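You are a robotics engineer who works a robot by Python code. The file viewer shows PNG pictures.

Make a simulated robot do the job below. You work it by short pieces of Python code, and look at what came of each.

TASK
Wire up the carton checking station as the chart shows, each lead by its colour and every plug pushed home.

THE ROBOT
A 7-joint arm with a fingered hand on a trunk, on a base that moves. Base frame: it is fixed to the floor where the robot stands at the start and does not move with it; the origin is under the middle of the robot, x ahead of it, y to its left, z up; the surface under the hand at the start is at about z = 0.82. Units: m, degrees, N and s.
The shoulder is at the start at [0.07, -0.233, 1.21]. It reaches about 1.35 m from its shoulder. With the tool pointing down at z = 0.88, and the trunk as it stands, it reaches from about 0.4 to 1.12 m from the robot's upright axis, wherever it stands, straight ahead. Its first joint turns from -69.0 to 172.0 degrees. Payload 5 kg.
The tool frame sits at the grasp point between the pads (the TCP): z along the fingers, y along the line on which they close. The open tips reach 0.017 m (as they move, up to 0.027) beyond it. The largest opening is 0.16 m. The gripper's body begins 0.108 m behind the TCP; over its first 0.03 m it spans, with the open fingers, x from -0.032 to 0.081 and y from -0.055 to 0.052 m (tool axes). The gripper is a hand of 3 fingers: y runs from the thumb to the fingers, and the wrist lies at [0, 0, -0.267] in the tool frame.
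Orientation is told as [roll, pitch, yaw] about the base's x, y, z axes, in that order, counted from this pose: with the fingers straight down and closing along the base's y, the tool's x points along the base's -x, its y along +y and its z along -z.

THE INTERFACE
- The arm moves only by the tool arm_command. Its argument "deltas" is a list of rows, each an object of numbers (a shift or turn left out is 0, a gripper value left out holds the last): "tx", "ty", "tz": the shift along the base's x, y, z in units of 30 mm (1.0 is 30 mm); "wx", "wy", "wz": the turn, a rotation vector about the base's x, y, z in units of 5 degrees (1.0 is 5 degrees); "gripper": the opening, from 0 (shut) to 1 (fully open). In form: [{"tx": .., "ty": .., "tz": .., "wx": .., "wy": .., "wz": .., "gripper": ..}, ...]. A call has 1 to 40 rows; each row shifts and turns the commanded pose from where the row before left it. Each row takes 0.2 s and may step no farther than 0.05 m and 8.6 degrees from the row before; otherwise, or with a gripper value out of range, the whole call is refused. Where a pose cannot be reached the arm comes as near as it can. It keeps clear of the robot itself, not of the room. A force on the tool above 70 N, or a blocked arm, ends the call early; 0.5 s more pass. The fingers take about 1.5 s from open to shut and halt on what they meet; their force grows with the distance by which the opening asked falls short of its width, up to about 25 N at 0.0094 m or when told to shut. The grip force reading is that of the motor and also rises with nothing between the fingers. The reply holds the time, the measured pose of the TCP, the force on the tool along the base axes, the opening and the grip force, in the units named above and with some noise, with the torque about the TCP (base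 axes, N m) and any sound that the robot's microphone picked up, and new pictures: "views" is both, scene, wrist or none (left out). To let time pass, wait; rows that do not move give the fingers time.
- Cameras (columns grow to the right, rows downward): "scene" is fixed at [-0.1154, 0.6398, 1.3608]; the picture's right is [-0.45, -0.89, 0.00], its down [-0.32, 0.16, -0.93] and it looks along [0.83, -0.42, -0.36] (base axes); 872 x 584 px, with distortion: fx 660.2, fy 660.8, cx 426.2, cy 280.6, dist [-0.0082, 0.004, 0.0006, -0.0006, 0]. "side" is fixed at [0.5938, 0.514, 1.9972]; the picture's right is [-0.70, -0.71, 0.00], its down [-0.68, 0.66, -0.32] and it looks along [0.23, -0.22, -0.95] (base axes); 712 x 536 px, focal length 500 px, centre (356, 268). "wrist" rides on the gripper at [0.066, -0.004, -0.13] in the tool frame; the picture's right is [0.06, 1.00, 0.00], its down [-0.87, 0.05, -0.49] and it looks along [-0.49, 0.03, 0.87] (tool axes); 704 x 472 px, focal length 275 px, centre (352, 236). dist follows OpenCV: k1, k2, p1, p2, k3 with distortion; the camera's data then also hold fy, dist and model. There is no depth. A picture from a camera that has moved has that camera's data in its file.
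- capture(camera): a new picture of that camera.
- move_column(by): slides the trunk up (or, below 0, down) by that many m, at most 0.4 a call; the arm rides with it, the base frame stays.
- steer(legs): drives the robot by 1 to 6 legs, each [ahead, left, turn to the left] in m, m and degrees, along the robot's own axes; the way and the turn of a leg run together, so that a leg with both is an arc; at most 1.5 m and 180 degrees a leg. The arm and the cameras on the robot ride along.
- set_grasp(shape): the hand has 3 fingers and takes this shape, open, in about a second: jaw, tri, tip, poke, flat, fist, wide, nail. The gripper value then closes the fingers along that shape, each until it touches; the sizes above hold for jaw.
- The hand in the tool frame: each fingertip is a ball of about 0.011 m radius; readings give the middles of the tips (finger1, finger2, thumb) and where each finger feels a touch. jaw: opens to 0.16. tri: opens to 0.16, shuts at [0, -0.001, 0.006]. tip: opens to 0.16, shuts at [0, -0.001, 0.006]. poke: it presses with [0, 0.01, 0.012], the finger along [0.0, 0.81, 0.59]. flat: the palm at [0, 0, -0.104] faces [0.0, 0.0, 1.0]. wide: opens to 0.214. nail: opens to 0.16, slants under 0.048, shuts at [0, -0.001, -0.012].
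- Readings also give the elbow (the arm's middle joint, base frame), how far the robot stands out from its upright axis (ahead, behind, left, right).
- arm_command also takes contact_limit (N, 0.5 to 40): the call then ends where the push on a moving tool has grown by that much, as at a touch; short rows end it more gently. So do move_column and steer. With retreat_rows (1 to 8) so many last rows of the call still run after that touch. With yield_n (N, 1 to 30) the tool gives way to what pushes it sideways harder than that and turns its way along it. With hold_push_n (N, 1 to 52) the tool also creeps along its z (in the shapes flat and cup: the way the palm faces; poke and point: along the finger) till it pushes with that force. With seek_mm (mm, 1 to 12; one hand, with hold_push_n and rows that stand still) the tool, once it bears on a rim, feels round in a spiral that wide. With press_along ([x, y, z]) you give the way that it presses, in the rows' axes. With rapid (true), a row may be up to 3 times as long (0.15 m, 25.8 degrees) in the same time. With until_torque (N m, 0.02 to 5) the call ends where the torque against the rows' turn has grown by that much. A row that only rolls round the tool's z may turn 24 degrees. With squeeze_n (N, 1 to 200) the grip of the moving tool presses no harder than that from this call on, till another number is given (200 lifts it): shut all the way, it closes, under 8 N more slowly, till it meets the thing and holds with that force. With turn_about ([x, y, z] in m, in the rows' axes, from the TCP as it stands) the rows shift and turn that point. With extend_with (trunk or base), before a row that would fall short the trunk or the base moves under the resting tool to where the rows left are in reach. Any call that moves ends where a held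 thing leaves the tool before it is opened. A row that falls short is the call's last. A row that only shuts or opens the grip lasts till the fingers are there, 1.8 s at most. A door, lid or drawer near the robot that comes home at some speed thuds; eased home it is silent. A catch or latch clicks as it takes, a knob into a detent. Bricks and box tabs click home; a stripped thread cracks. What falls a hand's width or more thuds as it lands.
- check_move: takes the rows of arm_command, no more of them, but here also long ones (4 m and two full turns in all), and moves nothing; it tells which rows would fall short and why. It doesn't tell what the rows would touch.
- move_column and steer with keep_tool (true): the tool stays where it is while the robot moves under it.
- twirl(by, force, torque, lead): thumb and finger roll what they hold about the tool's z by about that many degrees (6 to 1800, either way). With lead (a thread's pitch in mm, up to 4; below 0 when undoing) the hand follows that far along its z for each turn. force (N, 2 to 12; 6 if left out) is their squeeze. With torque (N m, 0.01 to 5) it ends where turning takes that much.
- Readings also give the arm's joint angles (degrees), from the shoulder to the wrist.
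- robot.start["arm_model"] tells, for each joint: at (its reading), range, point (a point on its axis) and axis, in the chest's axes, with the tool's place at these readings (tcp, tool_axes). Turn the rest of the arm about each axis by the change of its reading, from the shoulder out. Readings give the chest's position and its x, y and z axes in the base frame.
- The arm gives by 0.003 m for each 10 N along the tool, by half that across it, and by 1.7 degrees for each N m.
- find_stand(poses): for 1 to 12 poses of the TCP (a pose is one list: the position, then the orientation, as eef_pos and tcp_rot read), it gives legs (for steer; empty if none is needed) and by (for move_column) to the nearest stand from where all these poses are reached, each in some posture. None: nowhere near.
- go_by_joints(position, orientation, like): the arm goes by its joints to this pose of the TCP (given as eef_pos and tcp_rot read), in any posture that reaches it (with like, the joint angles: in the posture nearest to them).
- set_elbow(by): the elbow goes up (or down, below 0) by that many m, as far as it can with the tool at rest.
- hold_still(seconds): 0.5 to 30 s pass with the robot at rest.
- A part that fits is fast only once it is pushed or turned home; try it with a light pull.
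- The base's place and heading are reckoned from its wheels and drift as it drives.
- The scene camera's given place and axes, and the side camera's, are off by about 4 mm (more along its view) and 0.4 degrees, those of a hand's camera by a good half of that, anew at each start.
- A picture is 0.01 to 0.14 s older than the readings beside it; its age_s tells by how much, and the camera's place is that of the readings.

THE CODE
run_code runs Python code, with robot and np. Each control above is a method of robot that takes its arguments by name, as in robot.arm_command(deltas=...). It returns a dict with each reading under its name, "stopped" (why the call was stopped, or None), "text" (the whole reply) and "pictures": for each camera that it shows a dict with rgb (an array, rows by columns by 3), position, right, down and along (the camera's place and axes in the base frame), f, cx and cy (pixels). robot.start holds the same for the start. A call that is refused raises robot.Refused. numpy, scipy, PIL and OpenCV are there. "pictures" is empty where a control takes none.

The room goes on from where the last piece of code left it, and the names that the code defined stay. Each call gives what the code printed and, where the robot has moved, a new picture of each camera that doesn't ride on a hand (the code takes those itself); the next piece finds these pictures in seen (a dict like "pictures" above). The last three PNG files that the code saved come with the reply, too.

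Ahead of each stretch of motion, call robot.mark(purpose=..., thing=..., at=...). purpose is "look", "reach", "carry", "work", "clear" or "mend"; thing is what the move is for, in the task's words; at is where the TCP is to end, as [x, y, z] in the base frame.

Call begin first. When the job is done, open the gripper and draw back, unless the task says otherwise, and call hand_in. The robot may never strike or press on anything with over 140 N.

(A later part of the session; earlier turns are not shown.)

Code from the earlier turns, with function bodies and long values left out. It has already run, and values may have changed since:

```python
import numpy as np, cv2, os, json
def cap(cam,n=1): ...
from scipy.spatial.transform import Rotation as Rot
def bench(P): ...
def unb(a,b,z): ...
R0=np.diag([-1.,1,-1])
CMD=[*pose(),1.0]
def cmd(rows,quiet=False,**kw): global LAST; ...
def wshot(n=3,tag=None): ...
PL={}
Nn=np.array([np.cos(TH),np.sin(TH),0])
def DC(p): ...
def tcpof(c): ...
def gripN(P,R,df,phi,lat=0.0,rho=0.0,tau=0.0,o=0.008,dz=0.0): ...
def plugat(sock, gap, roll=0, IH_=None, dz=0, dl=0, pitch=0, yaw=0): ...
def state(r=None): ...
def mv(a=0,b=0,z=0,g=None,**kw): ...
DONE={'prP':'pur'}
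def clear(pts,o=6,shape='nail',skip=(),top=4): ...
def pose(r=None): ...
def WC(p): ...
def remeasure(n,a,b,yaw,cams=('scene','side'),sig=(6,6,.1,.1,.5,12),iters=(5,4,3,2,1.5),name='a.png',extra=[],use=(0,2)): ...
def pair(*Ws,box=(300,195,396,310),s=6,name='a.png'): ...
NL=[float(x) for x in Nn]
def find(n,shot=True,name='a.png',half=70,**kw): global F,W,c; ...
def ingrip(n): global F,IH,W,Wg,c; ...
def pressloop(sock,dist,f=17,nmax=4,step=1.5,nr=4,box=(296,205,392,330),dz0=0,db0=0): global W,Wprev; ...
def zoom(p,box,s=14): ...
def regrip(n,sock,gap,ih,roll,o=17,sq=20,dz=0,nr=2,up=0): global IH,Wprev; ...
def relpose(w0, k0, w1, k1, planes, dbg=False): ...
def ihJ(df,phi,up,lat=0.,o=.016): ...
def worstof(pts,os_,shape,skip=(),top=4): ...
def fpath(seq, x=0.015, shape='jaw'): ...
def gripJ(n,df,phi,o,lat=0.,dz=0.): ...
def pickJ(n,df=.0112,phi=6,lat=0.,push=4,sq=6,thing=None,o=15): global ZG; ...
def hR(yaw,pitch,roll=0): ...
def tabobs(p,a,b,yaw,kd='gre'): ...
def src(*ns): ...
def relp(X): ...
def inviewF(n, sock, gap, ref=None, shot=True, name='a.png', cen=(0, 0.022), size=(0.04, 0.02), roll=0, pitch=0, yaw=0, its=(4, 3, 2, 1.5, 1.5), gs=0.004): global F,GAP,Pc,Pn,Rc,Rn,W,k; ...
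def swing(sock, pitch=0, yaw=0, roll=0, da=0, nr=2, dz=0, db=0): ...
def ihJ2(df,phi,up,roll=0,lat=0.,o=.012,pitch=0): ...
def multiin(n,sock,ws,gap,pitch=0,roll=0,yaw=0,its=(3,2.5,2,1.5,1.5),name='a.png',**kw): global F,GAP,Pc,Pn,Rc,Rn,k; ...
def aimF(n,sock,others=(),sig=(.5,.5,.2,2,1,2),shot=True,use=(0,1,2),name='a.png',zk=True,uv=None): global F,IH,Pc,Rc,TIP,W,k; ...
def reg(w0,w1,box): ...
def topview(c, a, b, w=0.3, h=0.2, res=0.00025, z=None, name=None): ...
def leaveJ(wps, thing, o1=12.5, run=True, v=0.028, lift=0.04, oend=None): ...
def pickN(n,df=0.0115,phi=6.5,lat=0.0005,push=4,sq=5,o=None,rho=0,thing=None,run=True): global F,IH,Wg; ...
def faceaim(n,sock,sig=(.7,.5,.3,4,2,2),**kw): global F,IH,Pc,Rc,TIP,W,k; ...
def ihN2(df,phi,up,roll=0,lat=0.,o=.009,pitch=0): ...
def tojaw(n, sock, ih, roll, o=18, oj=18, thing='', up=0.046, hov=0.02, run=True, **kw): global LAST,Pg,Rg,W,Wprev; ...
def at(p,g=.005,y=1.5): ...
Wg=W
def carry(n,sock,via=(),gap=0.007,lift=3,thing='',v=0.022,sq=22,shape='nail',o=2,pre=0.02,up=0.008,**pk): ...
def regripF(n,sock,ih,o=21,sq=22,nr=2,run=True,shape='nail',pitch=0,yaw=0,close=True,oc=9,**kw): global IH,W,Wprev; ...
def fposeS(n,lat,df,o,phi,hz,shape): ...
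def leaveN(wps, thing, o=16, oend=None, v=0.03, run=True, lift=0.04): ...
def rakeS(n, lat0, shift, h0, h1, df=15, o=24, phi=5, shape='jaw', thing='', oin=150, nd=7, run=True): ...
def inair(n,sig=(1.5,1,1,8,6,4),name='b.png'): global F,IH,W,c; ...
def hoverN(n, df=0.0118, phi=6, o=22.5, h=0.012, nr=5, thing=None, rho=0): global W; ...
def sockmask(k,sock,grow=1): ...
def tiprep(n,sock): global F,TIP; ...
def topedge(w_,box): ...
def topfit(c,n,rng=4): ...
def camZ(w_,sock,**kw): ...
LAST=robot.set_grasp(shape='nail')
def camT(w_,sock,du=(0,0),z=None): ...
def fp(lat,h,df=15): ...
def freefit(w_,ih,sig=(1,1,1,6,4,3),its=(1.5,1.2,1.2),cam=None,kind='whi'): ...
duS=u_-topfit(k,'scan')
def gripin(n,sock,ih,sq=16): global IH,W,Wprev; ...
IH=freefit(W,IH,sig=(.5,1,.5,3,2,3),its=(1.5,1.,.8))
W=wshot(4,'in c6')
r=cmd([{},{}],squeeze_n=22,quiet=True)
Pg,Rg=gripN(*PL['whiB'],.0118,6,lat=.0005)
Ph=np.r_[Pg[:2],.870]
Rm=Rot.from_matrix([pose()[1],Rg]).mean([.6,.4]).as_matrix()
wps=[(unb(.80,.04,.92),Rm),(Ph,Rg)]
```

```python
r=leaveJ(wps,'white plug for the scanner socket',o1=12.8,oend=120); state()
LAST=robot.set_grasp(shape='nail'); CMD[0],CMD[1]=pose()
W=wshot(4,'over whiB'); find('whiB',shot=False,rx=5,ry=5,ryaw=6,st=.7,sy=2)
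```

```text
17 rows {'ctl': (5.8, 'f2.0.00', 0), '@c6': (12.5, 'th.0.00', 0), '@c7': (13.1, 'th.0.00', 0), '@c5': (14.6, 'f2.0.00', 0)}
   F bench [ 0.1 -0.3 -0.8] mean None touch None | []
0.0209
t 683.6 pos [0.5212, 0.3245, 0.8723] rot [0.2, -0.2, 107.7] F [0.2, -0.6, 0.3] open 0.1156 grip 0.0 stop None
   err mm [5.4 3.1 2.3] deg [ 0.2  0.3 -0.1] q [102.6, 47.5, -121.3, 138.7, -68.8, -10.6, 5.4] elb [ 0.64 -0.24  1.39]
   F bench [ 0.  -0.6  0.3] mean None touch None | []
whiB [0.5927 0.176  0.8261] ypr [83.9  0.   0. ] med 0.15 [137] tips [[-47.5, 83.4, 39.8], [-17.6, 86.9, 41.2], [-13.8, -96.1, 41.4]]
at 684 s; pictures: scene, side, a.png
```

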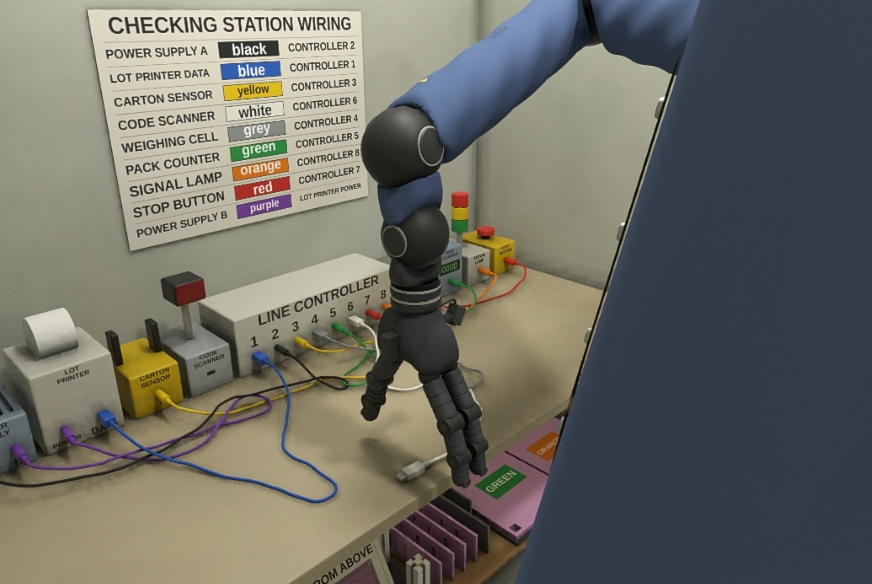

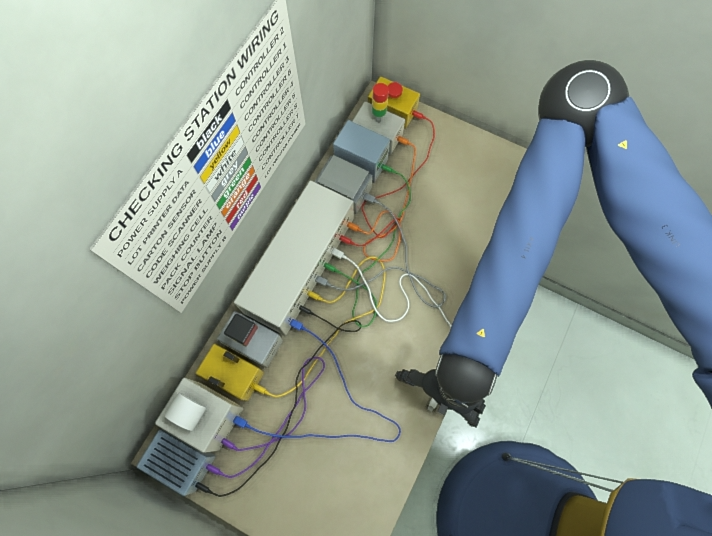

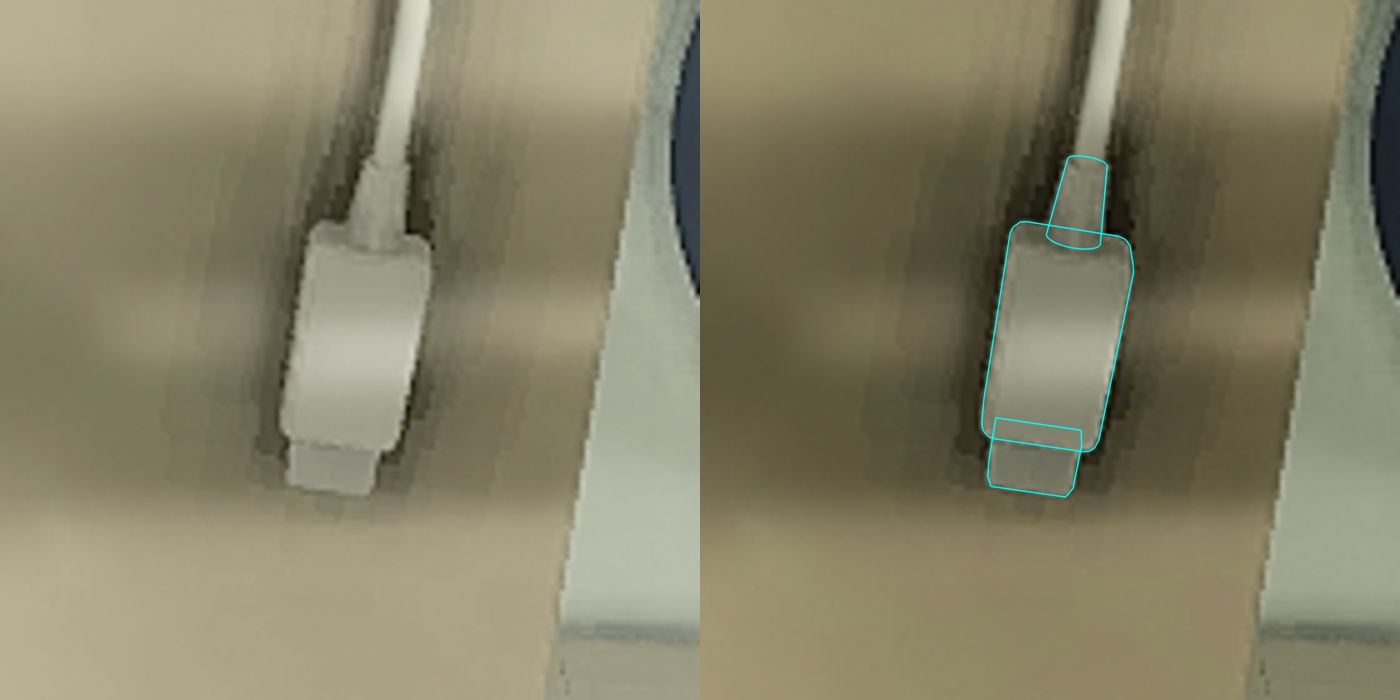

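```python
hoverN('whiB',thing='white plug for the scanner socket')
find('whiB',shot=False,rx=3,ry=3,ryaw=4,st=.5,sy=2,name=None)
pickN('whiB',df=.0118,phi=6,sq=6,thing='white plug for the scanner socket')
if LAST['finger_force']<4:
    r=cmd([dict(gripper=0),{},{}],hold_push_n=3,squeeze_n=6); state(); ingrip('whiB')
IHt=IH; i1=freefit(Wg,IHt)
```

```text
t 686.8 pos [0.519, 0.3202, 0.8292] rot [0.2, -0.2, 107.7] F [0.5, -0.6, -0.5] open 0.027 grip 0.3 stop None
   err mm [ 0.  -1.6 -1. ] deg [ 0.2  0.2 -0.1] q [98.1, 47.0, -123.1, 136.5, -66.5, -15.4, 3.2] elb [ 0.64 -0.24  1.36]
   F bench [ 0.3 -0.7 -0.5] mean None touch None | []
whiB [0.5927 0.1762 0.8263] ypr [83.7  0.  -0. ] med 0.17 [164] tips [[-44.6, 21.1, 15.4], [-14.7, 22.6, 16.0], [-23.1, -29.1, 16.7]]
[[0.0151, 0.02, -0.0118], [-0.0156, 0.0217, -0.012], [0.0013, -0.0228, -0.013]]
down [0.5182, 0.3215, 0.817] [1.6, -0.3, 3.4] [[0.0146, 0.0203, -0.0021], [-0.0159, 0.021, -0.0029], [0.0001, -0.0232, -0.0021]]
t 689.4 pos [0.5178, 0.3215, 0.8167] rot [-0.3, 0.0, 107.8] F [-1.5, -0.6, 4.8] open 0.0119 grip 0.1 stop None
   err mm [-0.7 -0.1 -2.5] deg [ 0.1 -0.3  0.2] q [96.9, 46.5, -123.4, 135.9, -66.3, -16.8, 3.2] elb [ 0.65 -0.23  1.36]
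   F bench [-1.6 -0.1  4.8] mean [-0.43, 0.0, 3.52] touch [[0.0161, 0.0099, -0.003], [-0.0156, 0.015, -0.0044], [-0.0001, -0.0156, -0.0059]] | []
[[0.0147, 0.0106, -0.0119], [-0.015, 0.0164, -0.0117], [0.0005, -0.0208, -0.0138]]
whiB ypr [93.5  0.1 -0. ] med 0.2 [114] tips [[-39.2, 13.3, 3.9], [-9.2, 17.2, 3.7], [-27.0, -18.9, 5.9]]
in hand [-25.2  -0.2  -7.9] [3.5 0.1 0.2]
t 690.7 pos [0.5184, 0.3215, 0.8169] rot [-0.3, 0.0, 107.8] F [0.0, 0.2, 2.0] open 0.0095 grip 6.3 stop None
   err mm [-0.1 -0.3 -2.3] deg [ 0.1 -0.3  0.2] q [97.0, 46.5, -123.3, 135.9, -66.3, -16.7, 3.1] elb [ 0.65 -0.23  1.36]
   F bench [0.1 0.2 2. ] mean [-0.1, -0.29, 3.01] touch [[0.0133, 0.0037, -0.0071], [-0.0148, 0.01, -0.0106], [0.0006, -0.0085, -0.0126]] | []
whiB ypr [92.2  0.  -0. ] med 0.12 [94] tips [[-39.9, 10.4, 4.1], [-9.8, 16.2, 3.7], [-26.3, -18.1, 5.9]]
in hand [-25.5   0.6  -8. ] [2.2 0.1 0.2]
grip whiB [-24.9   0.5  -8.7] [ 2.4  0.6 -2.3] 0.09 [0.39 0.11 0.46 1.32 1.07 0.29] tip [-33.7   0.9  -8.6]
at 691 s; pictures: scene, side, b.png
```

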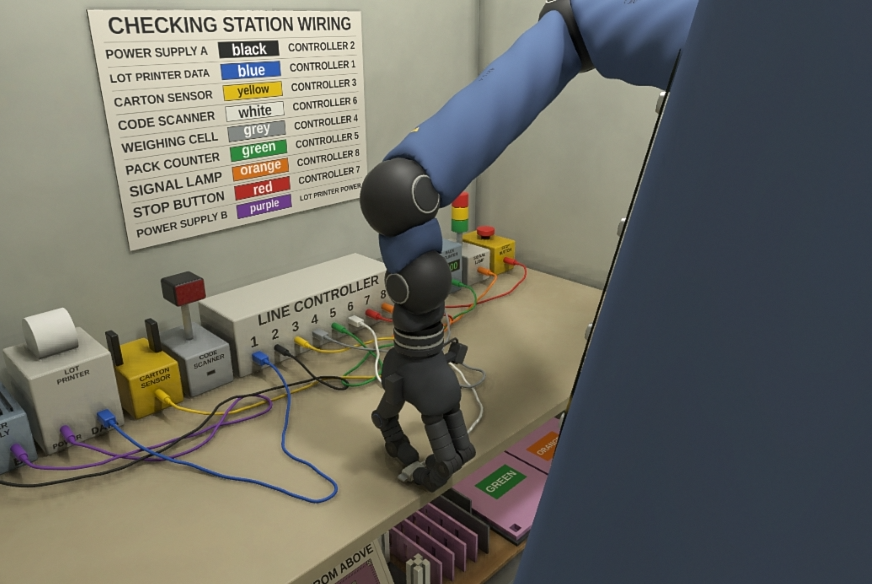

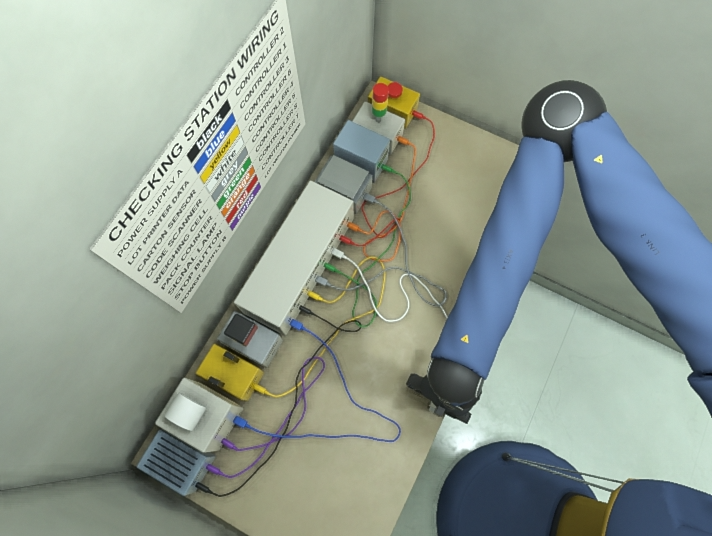

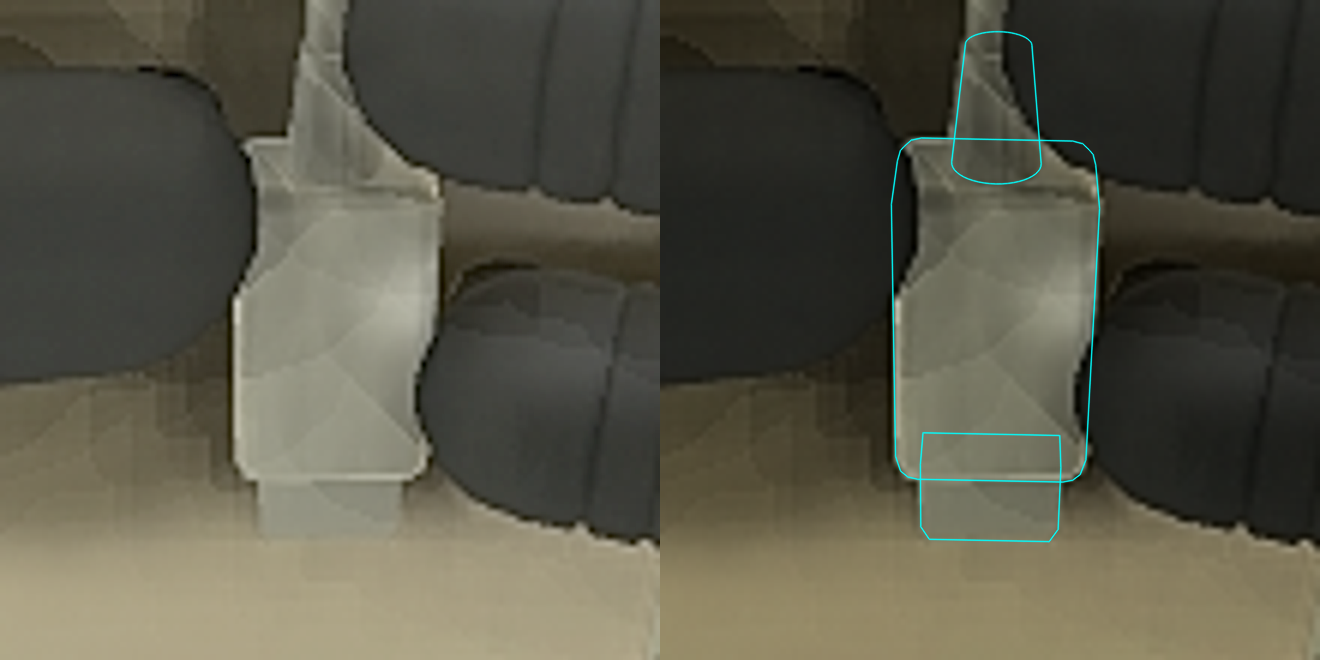

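```python
IH=(np.array([-.0254,.0004,-.0080]),R0.T@Rot.from_euler('ZYX',[1.8,-1.0,-3.5],degrees=True).as_matrix()); IHb=IH
print(clear([plugat('scan',.005,yaw=2,pitch=-1)],o=9,skip=['whiB']))
r=carry('whiB','scan',via=[(unb(.73,.19,.884),.5),(unb(.885,.23,.884),.95)],gap=.009,lift=3,sq=6,o=9,pre=.005,up=.02,thing='white plug to the scanner socket',pitch=-1,yaw=2,v=.028,dz=.0005)
W=wshot(4,'aim scan'); Wa=W; zs=[pose()[0][2],tcpof(WC(W))[0][2],CMD[0][2]]; print(zs,r['time'] if 'time' in r else '')
k=camT(W,'scan',duS,z=np.mean(zs)); Pc,Rc=tcpof(k); IH=freefit(W,IHb,sig=(1,1,1,6,6,3),its=(2,1.2,1.)); tiprep('whiB','scan')
```

```text
{'carton': (3.6, 'f2.1.67'), 'scan': (4.6, 'f2.0.83'), '@c1': (14.4, 'th.1.33'), 'ctl': (15.0, 'th.2.50')}
18 rows {'carton': (16.4, 'f2.1.67'), 'scan': (17.4, 'f2.0.83'), '@c1': (18.5, 'th.1.33'), 'ctl': (27.8, 'th.2.50')} end {'carton': (16.4, 'f2.1.67'), 'scan': (17.4, 'f2.0.83'), '@c1': (18.5, 'th.1.33'), 'table': (24.0, 'th.0.00')}
lift 0.009 6.0 [[0.0114, 0.0011, -0.0085], [-0.0154, 0.0072, -0.0118], [0.0001, -0.0084, -0.013]]
t 696.1 pos [0.8102, 0.5063, 0.8438] rot [3.5, 0.4, 18.2] F [-0.6, 0.1, 0.0] open 0.009 grip 6.3 stop None
   err mm [-1.1  0.1 -0.2] deg [-0.1  0.3  0.1] q [95.3, 33.8, -113.2, 91.0, -66.7, 5.5, 65.4] elb [ 0.7  -0.12  1.35]
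   F bench [-0.5  0.3  0. ] mean None touch [[0.0117, 0.0026, -0.0075], [-0.015, 0.0072, -0.012], [-0.0003, -0.0083, -0.0123]] | []
[[0.0143, 0.0103, -0.0117], [-0.015, 0.0164, -0.0117], [0.0001, -0.0185, -0.0138]]
[np.float64(0.8438), np.float64(0.8445043975614452), np.float64(0.8440383858547045)] 
aim scan [-25.7   0.1  -8.7] [ 1.6 -1.8 -7.7] 0.13 [0.39 0.09 0.48 1.06 1.06 0.34] tip [-34.4   0.3  -9. ]
tip rel socket [-6.9 -0.2  1.4] ypr [ 1.8 -1.5 -4.1] cam-arm [ 2.9 -0.2  0.3]
at 696 s; pictures: scene, side, a.png
```

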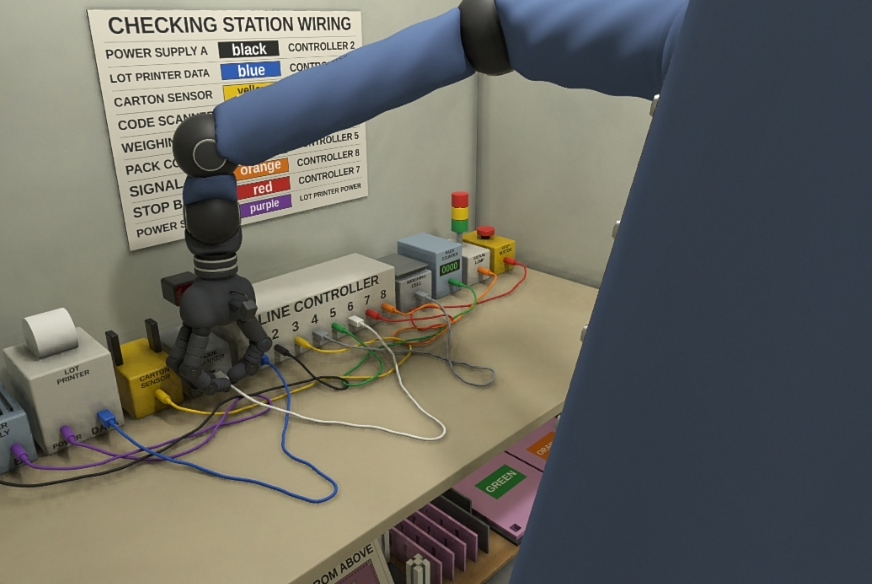

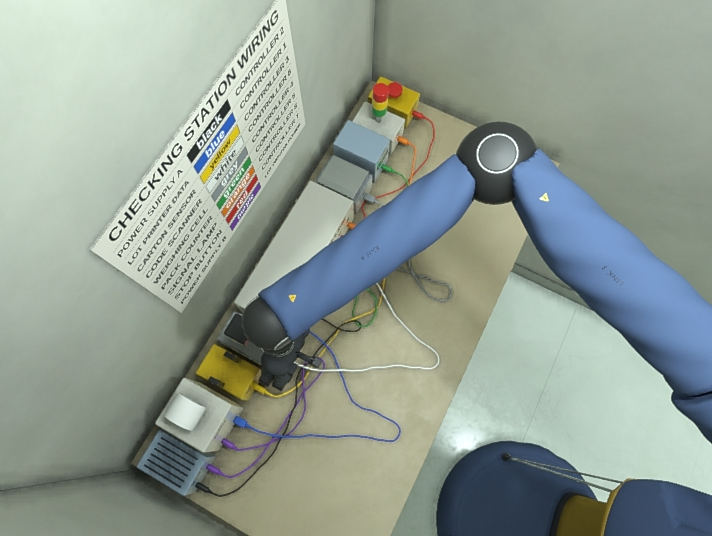

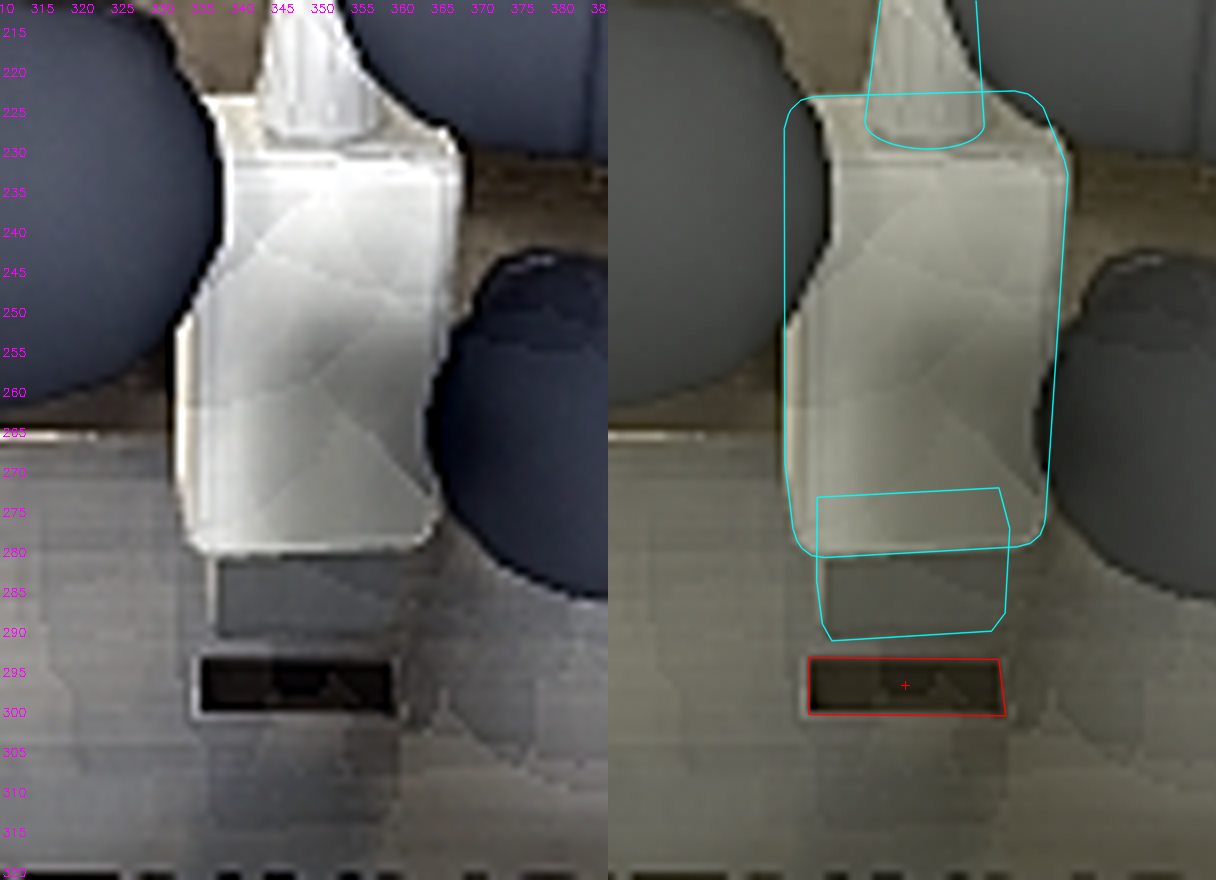

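```python
IH=(np.array([-.0257,.0001,-.0086]),R0.T@Rot.from_euler('ZYX',[1.6,-2.6,-7.3],degrees=True).as_matrix())
r=cmd(nudgeF('whiB','scan',.0025,pitch=-1,yaw=2)); state()
W=wshot(3,'near scan'); zs=[pose()[0][2],tcpof(WC(W))[0][2],CMD[0][2],CMD[0][2]]; print(zs)
k=camT(W,'scan',duS,z=np.mean(zs)); Pc,Rc=tcpof(k); IH=freefit(W,IH,sig=(.7,.7,.7,4,4,2),its=(1.5,1.,.8)); tiprep('whiB','scan')
```

```text
t 696.8 pos [0.8151, 0.5096, 0.8452] rot [7.4, 1.9, 18.7] F [0.5, 0.4, 0.3] open 0.009 grip 5.8 stop None
   err mm [-1.4  1.3  1.6] deg [0.1 0.2 0.1] q [94.5, 35.3, -112.0, 89.8, -64.9, 8.3, 62.6] elb [ 0.7  -0.14  1.35]
   F bench [0.6 0.2 0.3] mean None touch [[0.0118, 0.0024, -0.0072], [-0.0151, 0.008, -0.0121], [-0.0001, -0.0081, -0.0117]] | []
[np.float64(0.8452), np.float64(0.846028724121724), np.float64(0.843605802307146), np.float64(0.843605802307146)]
near scan [-25.6   0.1  -8.8] [ 1.5 -2.  -8.5] 0.1 [0.31 0.08 0.41 1.08 0.76 0.3 ] tip [-34.4   0.3  -9.1]
tip rel socket [-2.3 -0.1  1. ] ypr [ 2.1 -0.3 -1.2] cam-arm [ 1.7 -1.4 -0.6]
at 697 s; pictures: scene, side, a.png
```

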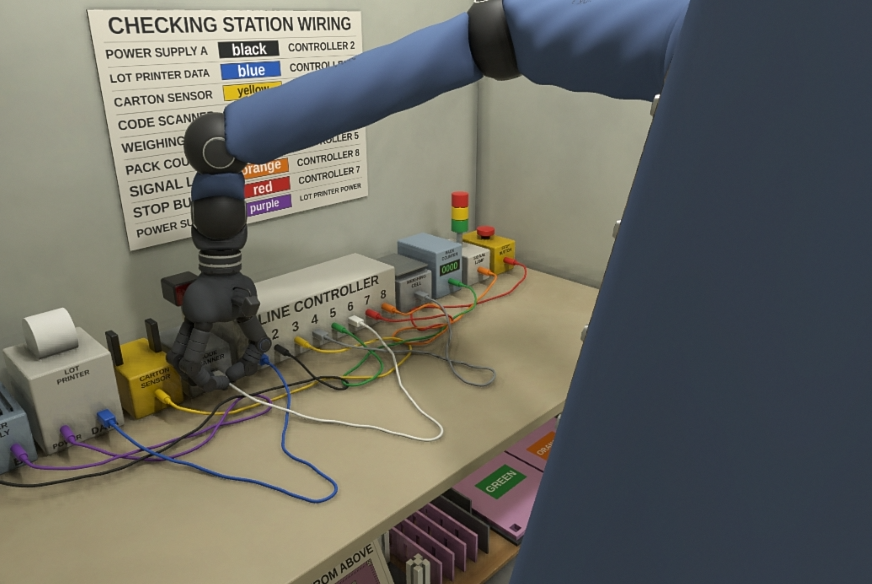

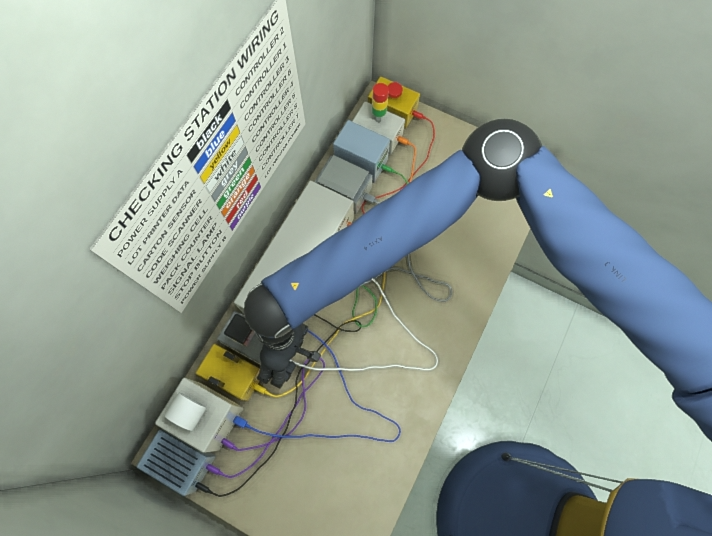

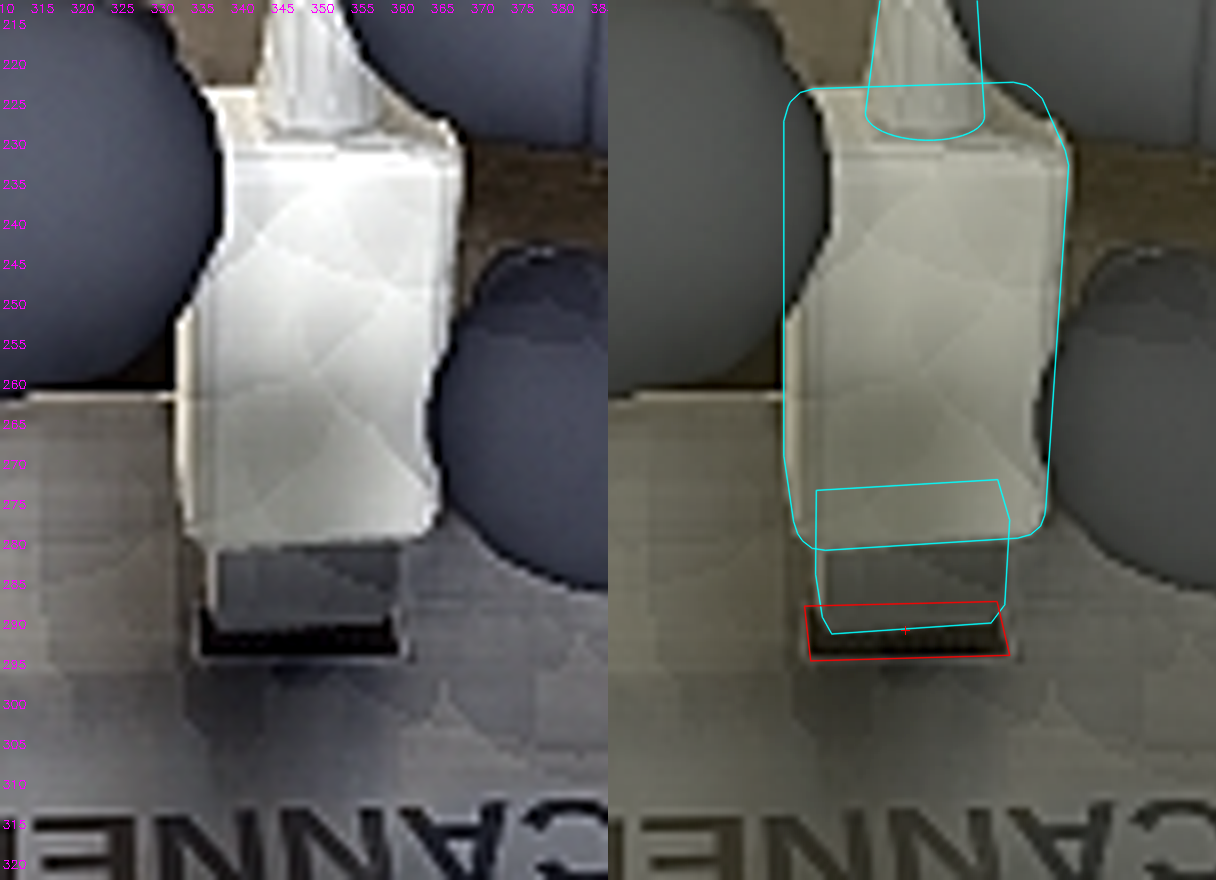

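```python
robot.mark(purpose='work',thing='white plug into the scanner socket',at=plugat('scan',0,pitch=-1,yaw=2)[0].tolist())
CMD[0],CMD[1]=pose(); Wprev=W
r=cmd([mv(.8,0,-.7)]+[mv(1.1)]*4,contact_limit=3.5); state(); print(r['ft_torque'])
W=wshot(3,'in scan'); pair(Wprev,W,box=(306,205,392,320))
```

```text
t 698.0 pos [0.8181, 0.5103, 0.8437] rot [7.4, 1.9, 18.7] F [-1.3, -1.7, -0.3] open 0.0089 grip 5.6 stop None
   err mm [-2.1 -0.3 -0.8] deg [0. 0. 0.] q [94.4, 35.1, -112.0, 89.2, -64.9, 8.5, 62.3] elb [ 0.7  -0.14  1.35]
   F bench [-1.8 -1.2 -0.3] mean None touch [[0.0121, 0.0021, -0.0081], [-0.0145, 0.0076, -0.0119], [-0.0003, -0.0085, -0.0114]] | []
[-0.01, -0.01, -0.01]
at 698 s; pictures: scene, side, a.png
```

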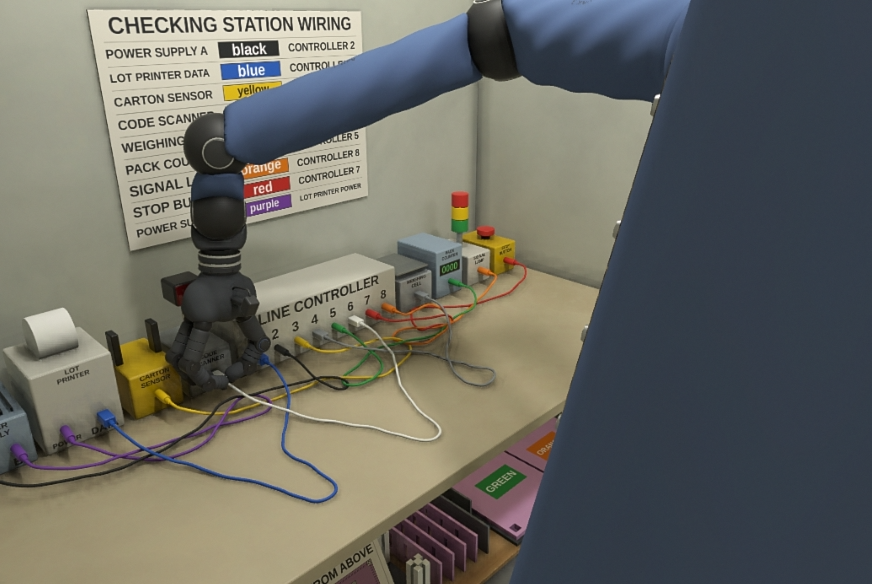

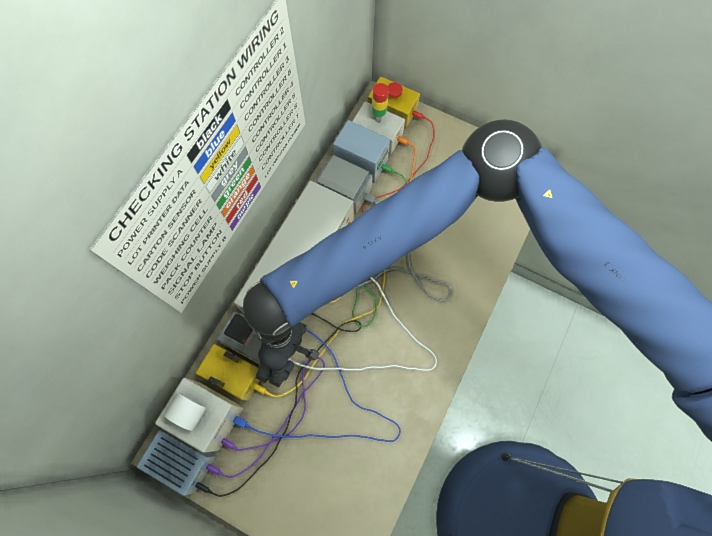

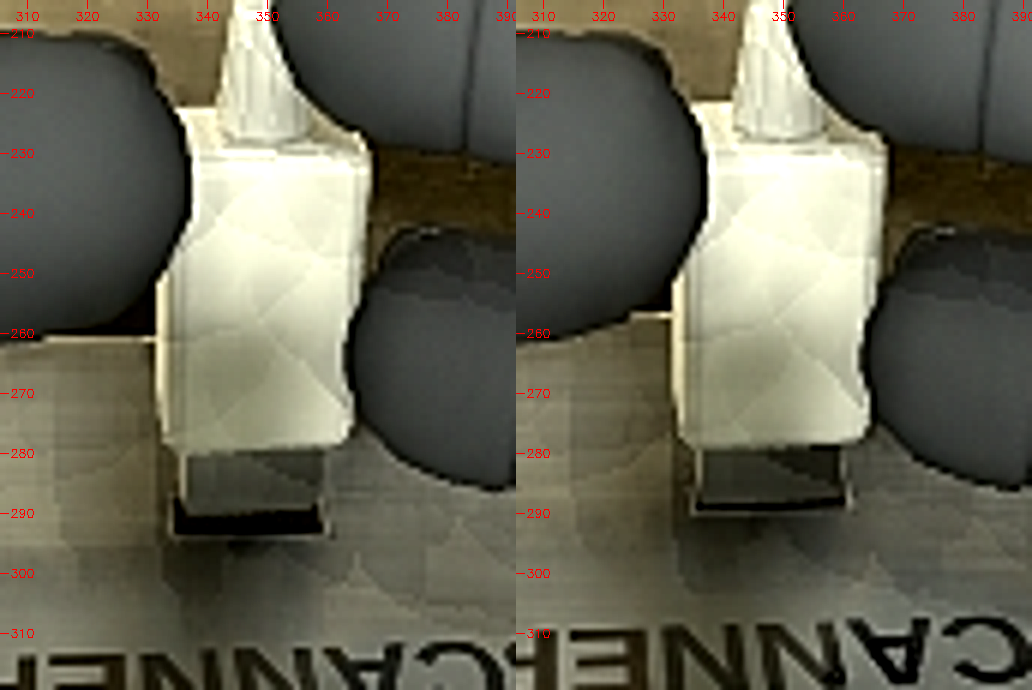

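```python
CMD[0],CMD[1]=pose(); Wprev=W; Ps=pose()[0]
r=cmd([mv(.4,-.1,.4),mv(.8,0,.2),mv(.8),mv(.8),mv(.8)],hold_push_n=10,press_along=NL,squeeze_n=14); state(); print(r['ft_torque'],(bench(pose()[0]-Ps)*1000).round(1))
W=wshot(4,'in scan'); pair(Wprev,W,box=(306,205,392,320)); multiin('whiB','scan',[W],.005,pitch=-2,its=(2,1.5,1.2,1.2),name='b.png')
print(clear([(Pc+Nn*GAP,Rc)],o=6))
```

```text
t 699.2 pos [0.8224, 0.5106, 0.8445] rot [7.2, 1.7, 18.7] F [-9.4, -3.0, 0.3] open 0.0054 grip 14.3 stop None
   err mm [ 0.6 -0.9  0.2] deg [-0.1 -0.3  0. ] q [94.3, 34.9, -112.0, 88.5, -65.0, 8.8, 61.8] elb [ 0.7  -0.13  1.35]
   F bench [-9.9  0.   0.3] mean None touch [[0.0137, 0.0008, -0.0069], [-0.0146, 0.0077, -0.0113], [0.0, -0.0083, -0.0088]] | []
[-0.02, -0.13, -0.02] [ 4.2 -1.   0.8]
gap 4.9(0.5) yaw 2.2(0.6) pitch -1.1(3.0) roll 0.0(1.2) off -0.2 0.1 cam-arm [[1.0, -0.4, 0.6]]
   balls [[-40.1, 9.1, 7.8], [-9.9, 16.0, 6.7], [-25.4, -17.5, 5.1]] touch [[-38.9, 1.6, 1.7], [-10.2, 7.2, 5.5], [-25.4, -8.0, 1.8]]
{'carton': (-2.1, 'f2.1.67'), 'scan': (-0.7, 'f2.1.00'), 'ctl': (7.1, 'th.2.67'), '@c1': (12.3, 'th.1.50')}
at 699 s; pictures: scene, side, a.png, b.png
```

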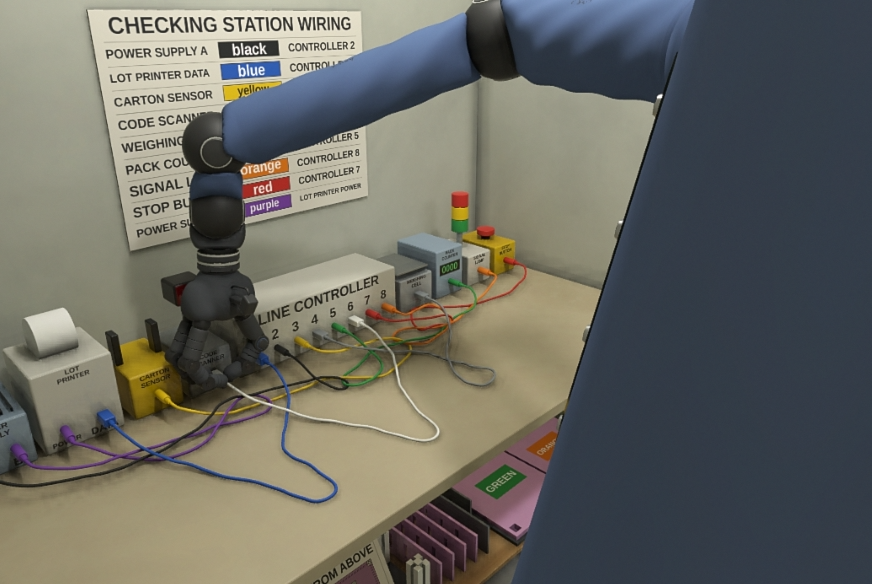

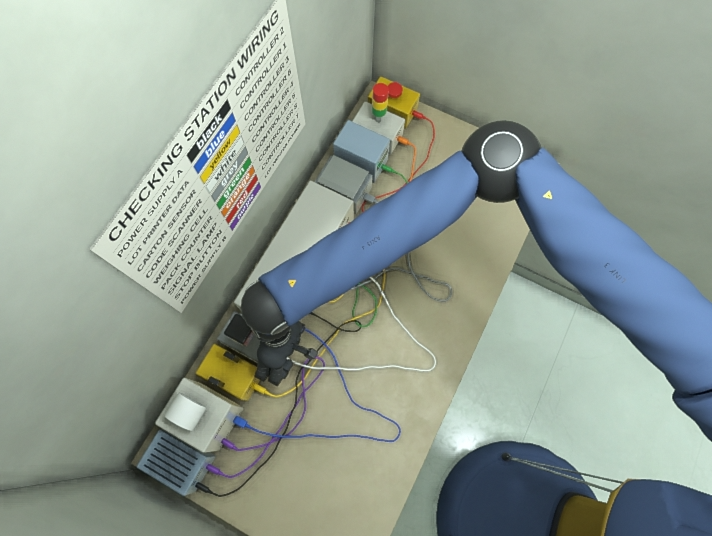

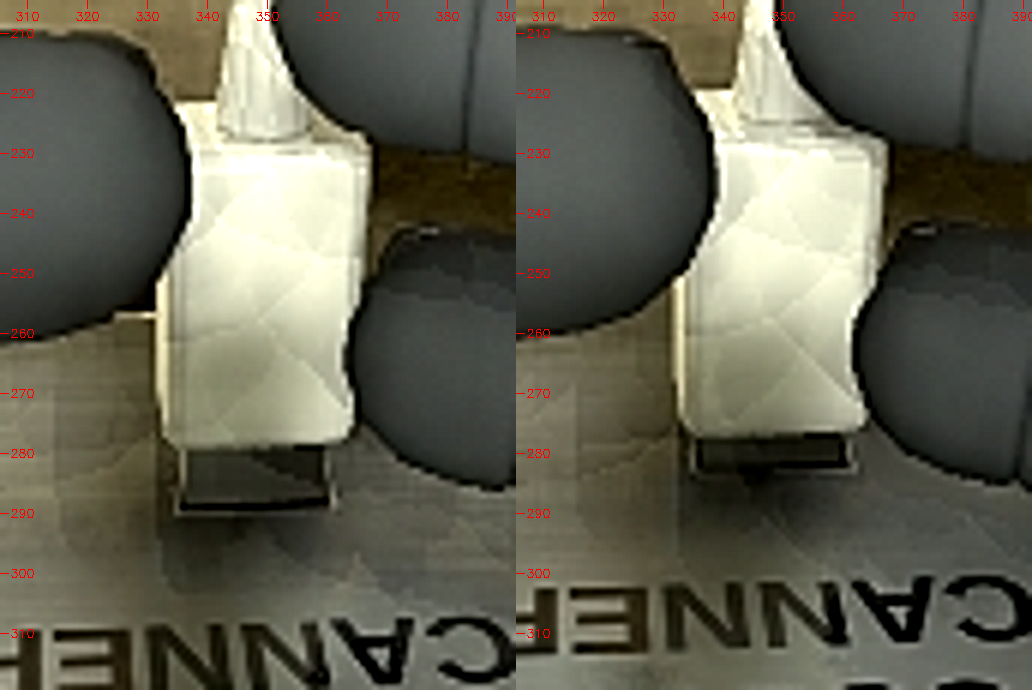

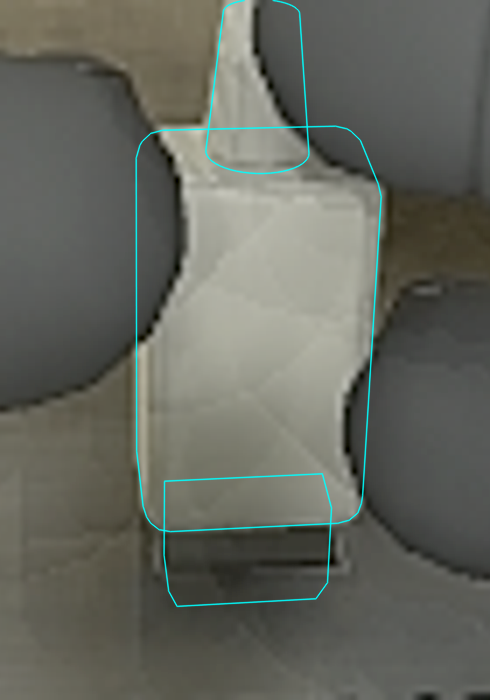

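```python
regripF('whiB','scan',ihN2(.0125,5,.001,roll=3),yaw=1.5,pitch=-1,run=False)
regripF('whiB','scan',ihN2(.0125,5,.001,roll=3),yaw=1.5,pitch=-1,o=21,sq=22)
```

```text
shift [-0.4 -0.8 -6.6] [-3.  -4.3  5.6] open {'@c1': (7.5, 'th.1.33'), 'scan': (8.0, 'f2.0.00'), 'ctl': (10.1, 'th.2.00')} home {'scan': (2.0, 'f2.0.00'), 'carton': (3.9, 'f2.1.33'), 'ctl': (6.5, 'th.2.00'), '@c1': (12.1, 'th.1.50')}
shift [-0.4 -0.8 -6.6] [-3.  -4.3  5.6] open {'@c1': (7.5, 'th.1.33'), 'scan': (8.0, 'f2.0.00'), 'ctl': (10.1, 'th.2.00')} home {'scan': (2.0, 'f2.0.00'), 'carton': (3.9, 'f2.1.33'), 'ctl': (6.5, 'th.2.00'), '@c1': (12.1, 'th.1.50')}
t 702.6 pos [0.8218, 0.5095, 0.8379] rot [2.9, -0.9, 24.1] F [-0.2, -1.1, -0.1] open 0.0092 grip 15.6 stop None
   err mm [ 1.9 -0.1  0. ] deg [-0.1  0.3 -0.2] q [95.2, 33.1, -113.9, 89.8, -66.0, 4.7, 58.9] elb [ 0.71 -0.12  1.35]
   F bench [-0.5 -1.  -0.1] mean [-0.19, 0.01, 0.04] touch [[0.0113, 0.0038, -0.013], [-0.0155, 0.0069, -0.0131], [0.0001, -0.0093, -0.0128]] | []
gap 4.9(0.5) yaw 3.3(0.4) pitch -2.6(2.3) roll -0.5(0.9) off -0.3 0.3 cam-arm [[1.4, -0.7, 0.9]]
   balls [[-41.6, 10.6, 1.2], [-12.4, 15.3, 1.8], [-25.0, -18.1, 0.2]] touch [[-37.7, 3.4, 2.0], [-11.1, 7.9, 1.6], [-25.8, -9.1, 0.7]]
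at 703 s; pictures: scene, side, a.png
```

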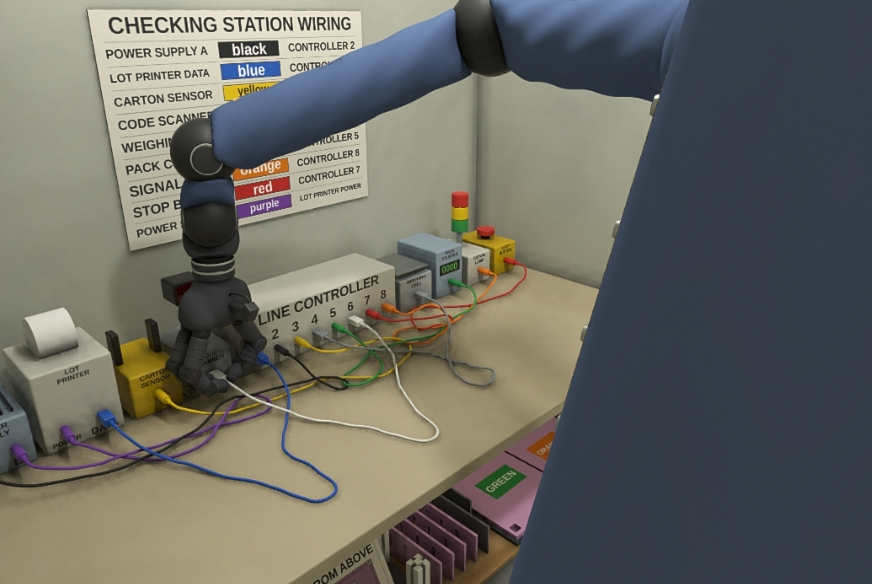

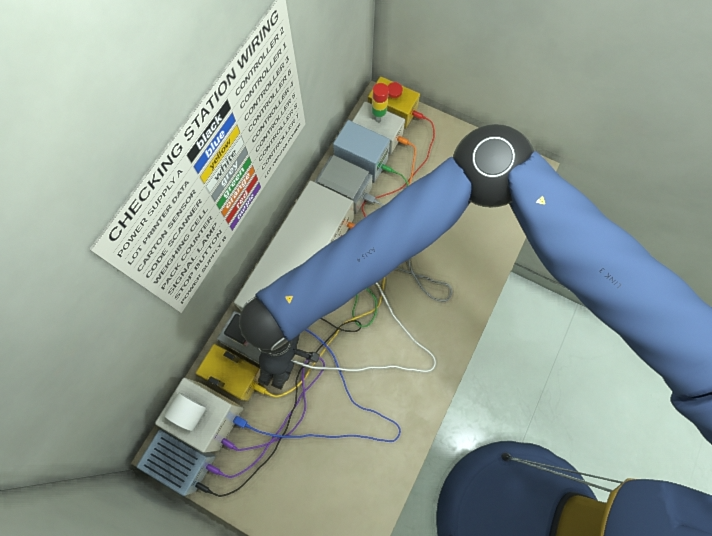

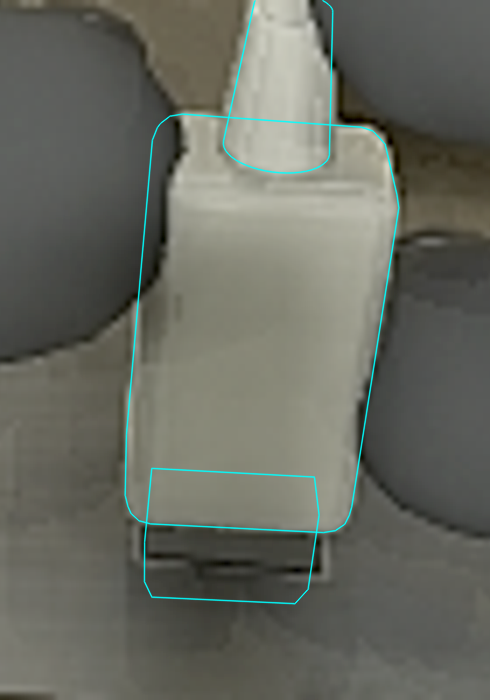

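```python
r=cmd([{}],squeeze_n=22,quiet=True); print(r['finger_force'])
s=pressloop('scan',5.2,f=18,nr=4,nmax=3,box=(306,205,392,330),dz0=.4); print(LAST['ft_torque'])
```

```text
15.3
0 moved [5.2 1.1 0.3] F [-15.9  -0.    0.9] 0.008 21.7 None SNAP
   F bench [-15.9  -0.    0.9] mean [-13.65, -4.28, 0.84] touch [[0.0134, 0.0032, -0.0131], [-0.0145, 0.0073, -0.0127], [-0.0003, -0.008, -0.0135]] | ['heard: snap']
[0.03, -0.22, 0.01]
at 704 s; pictures: scene, side, a.png
```

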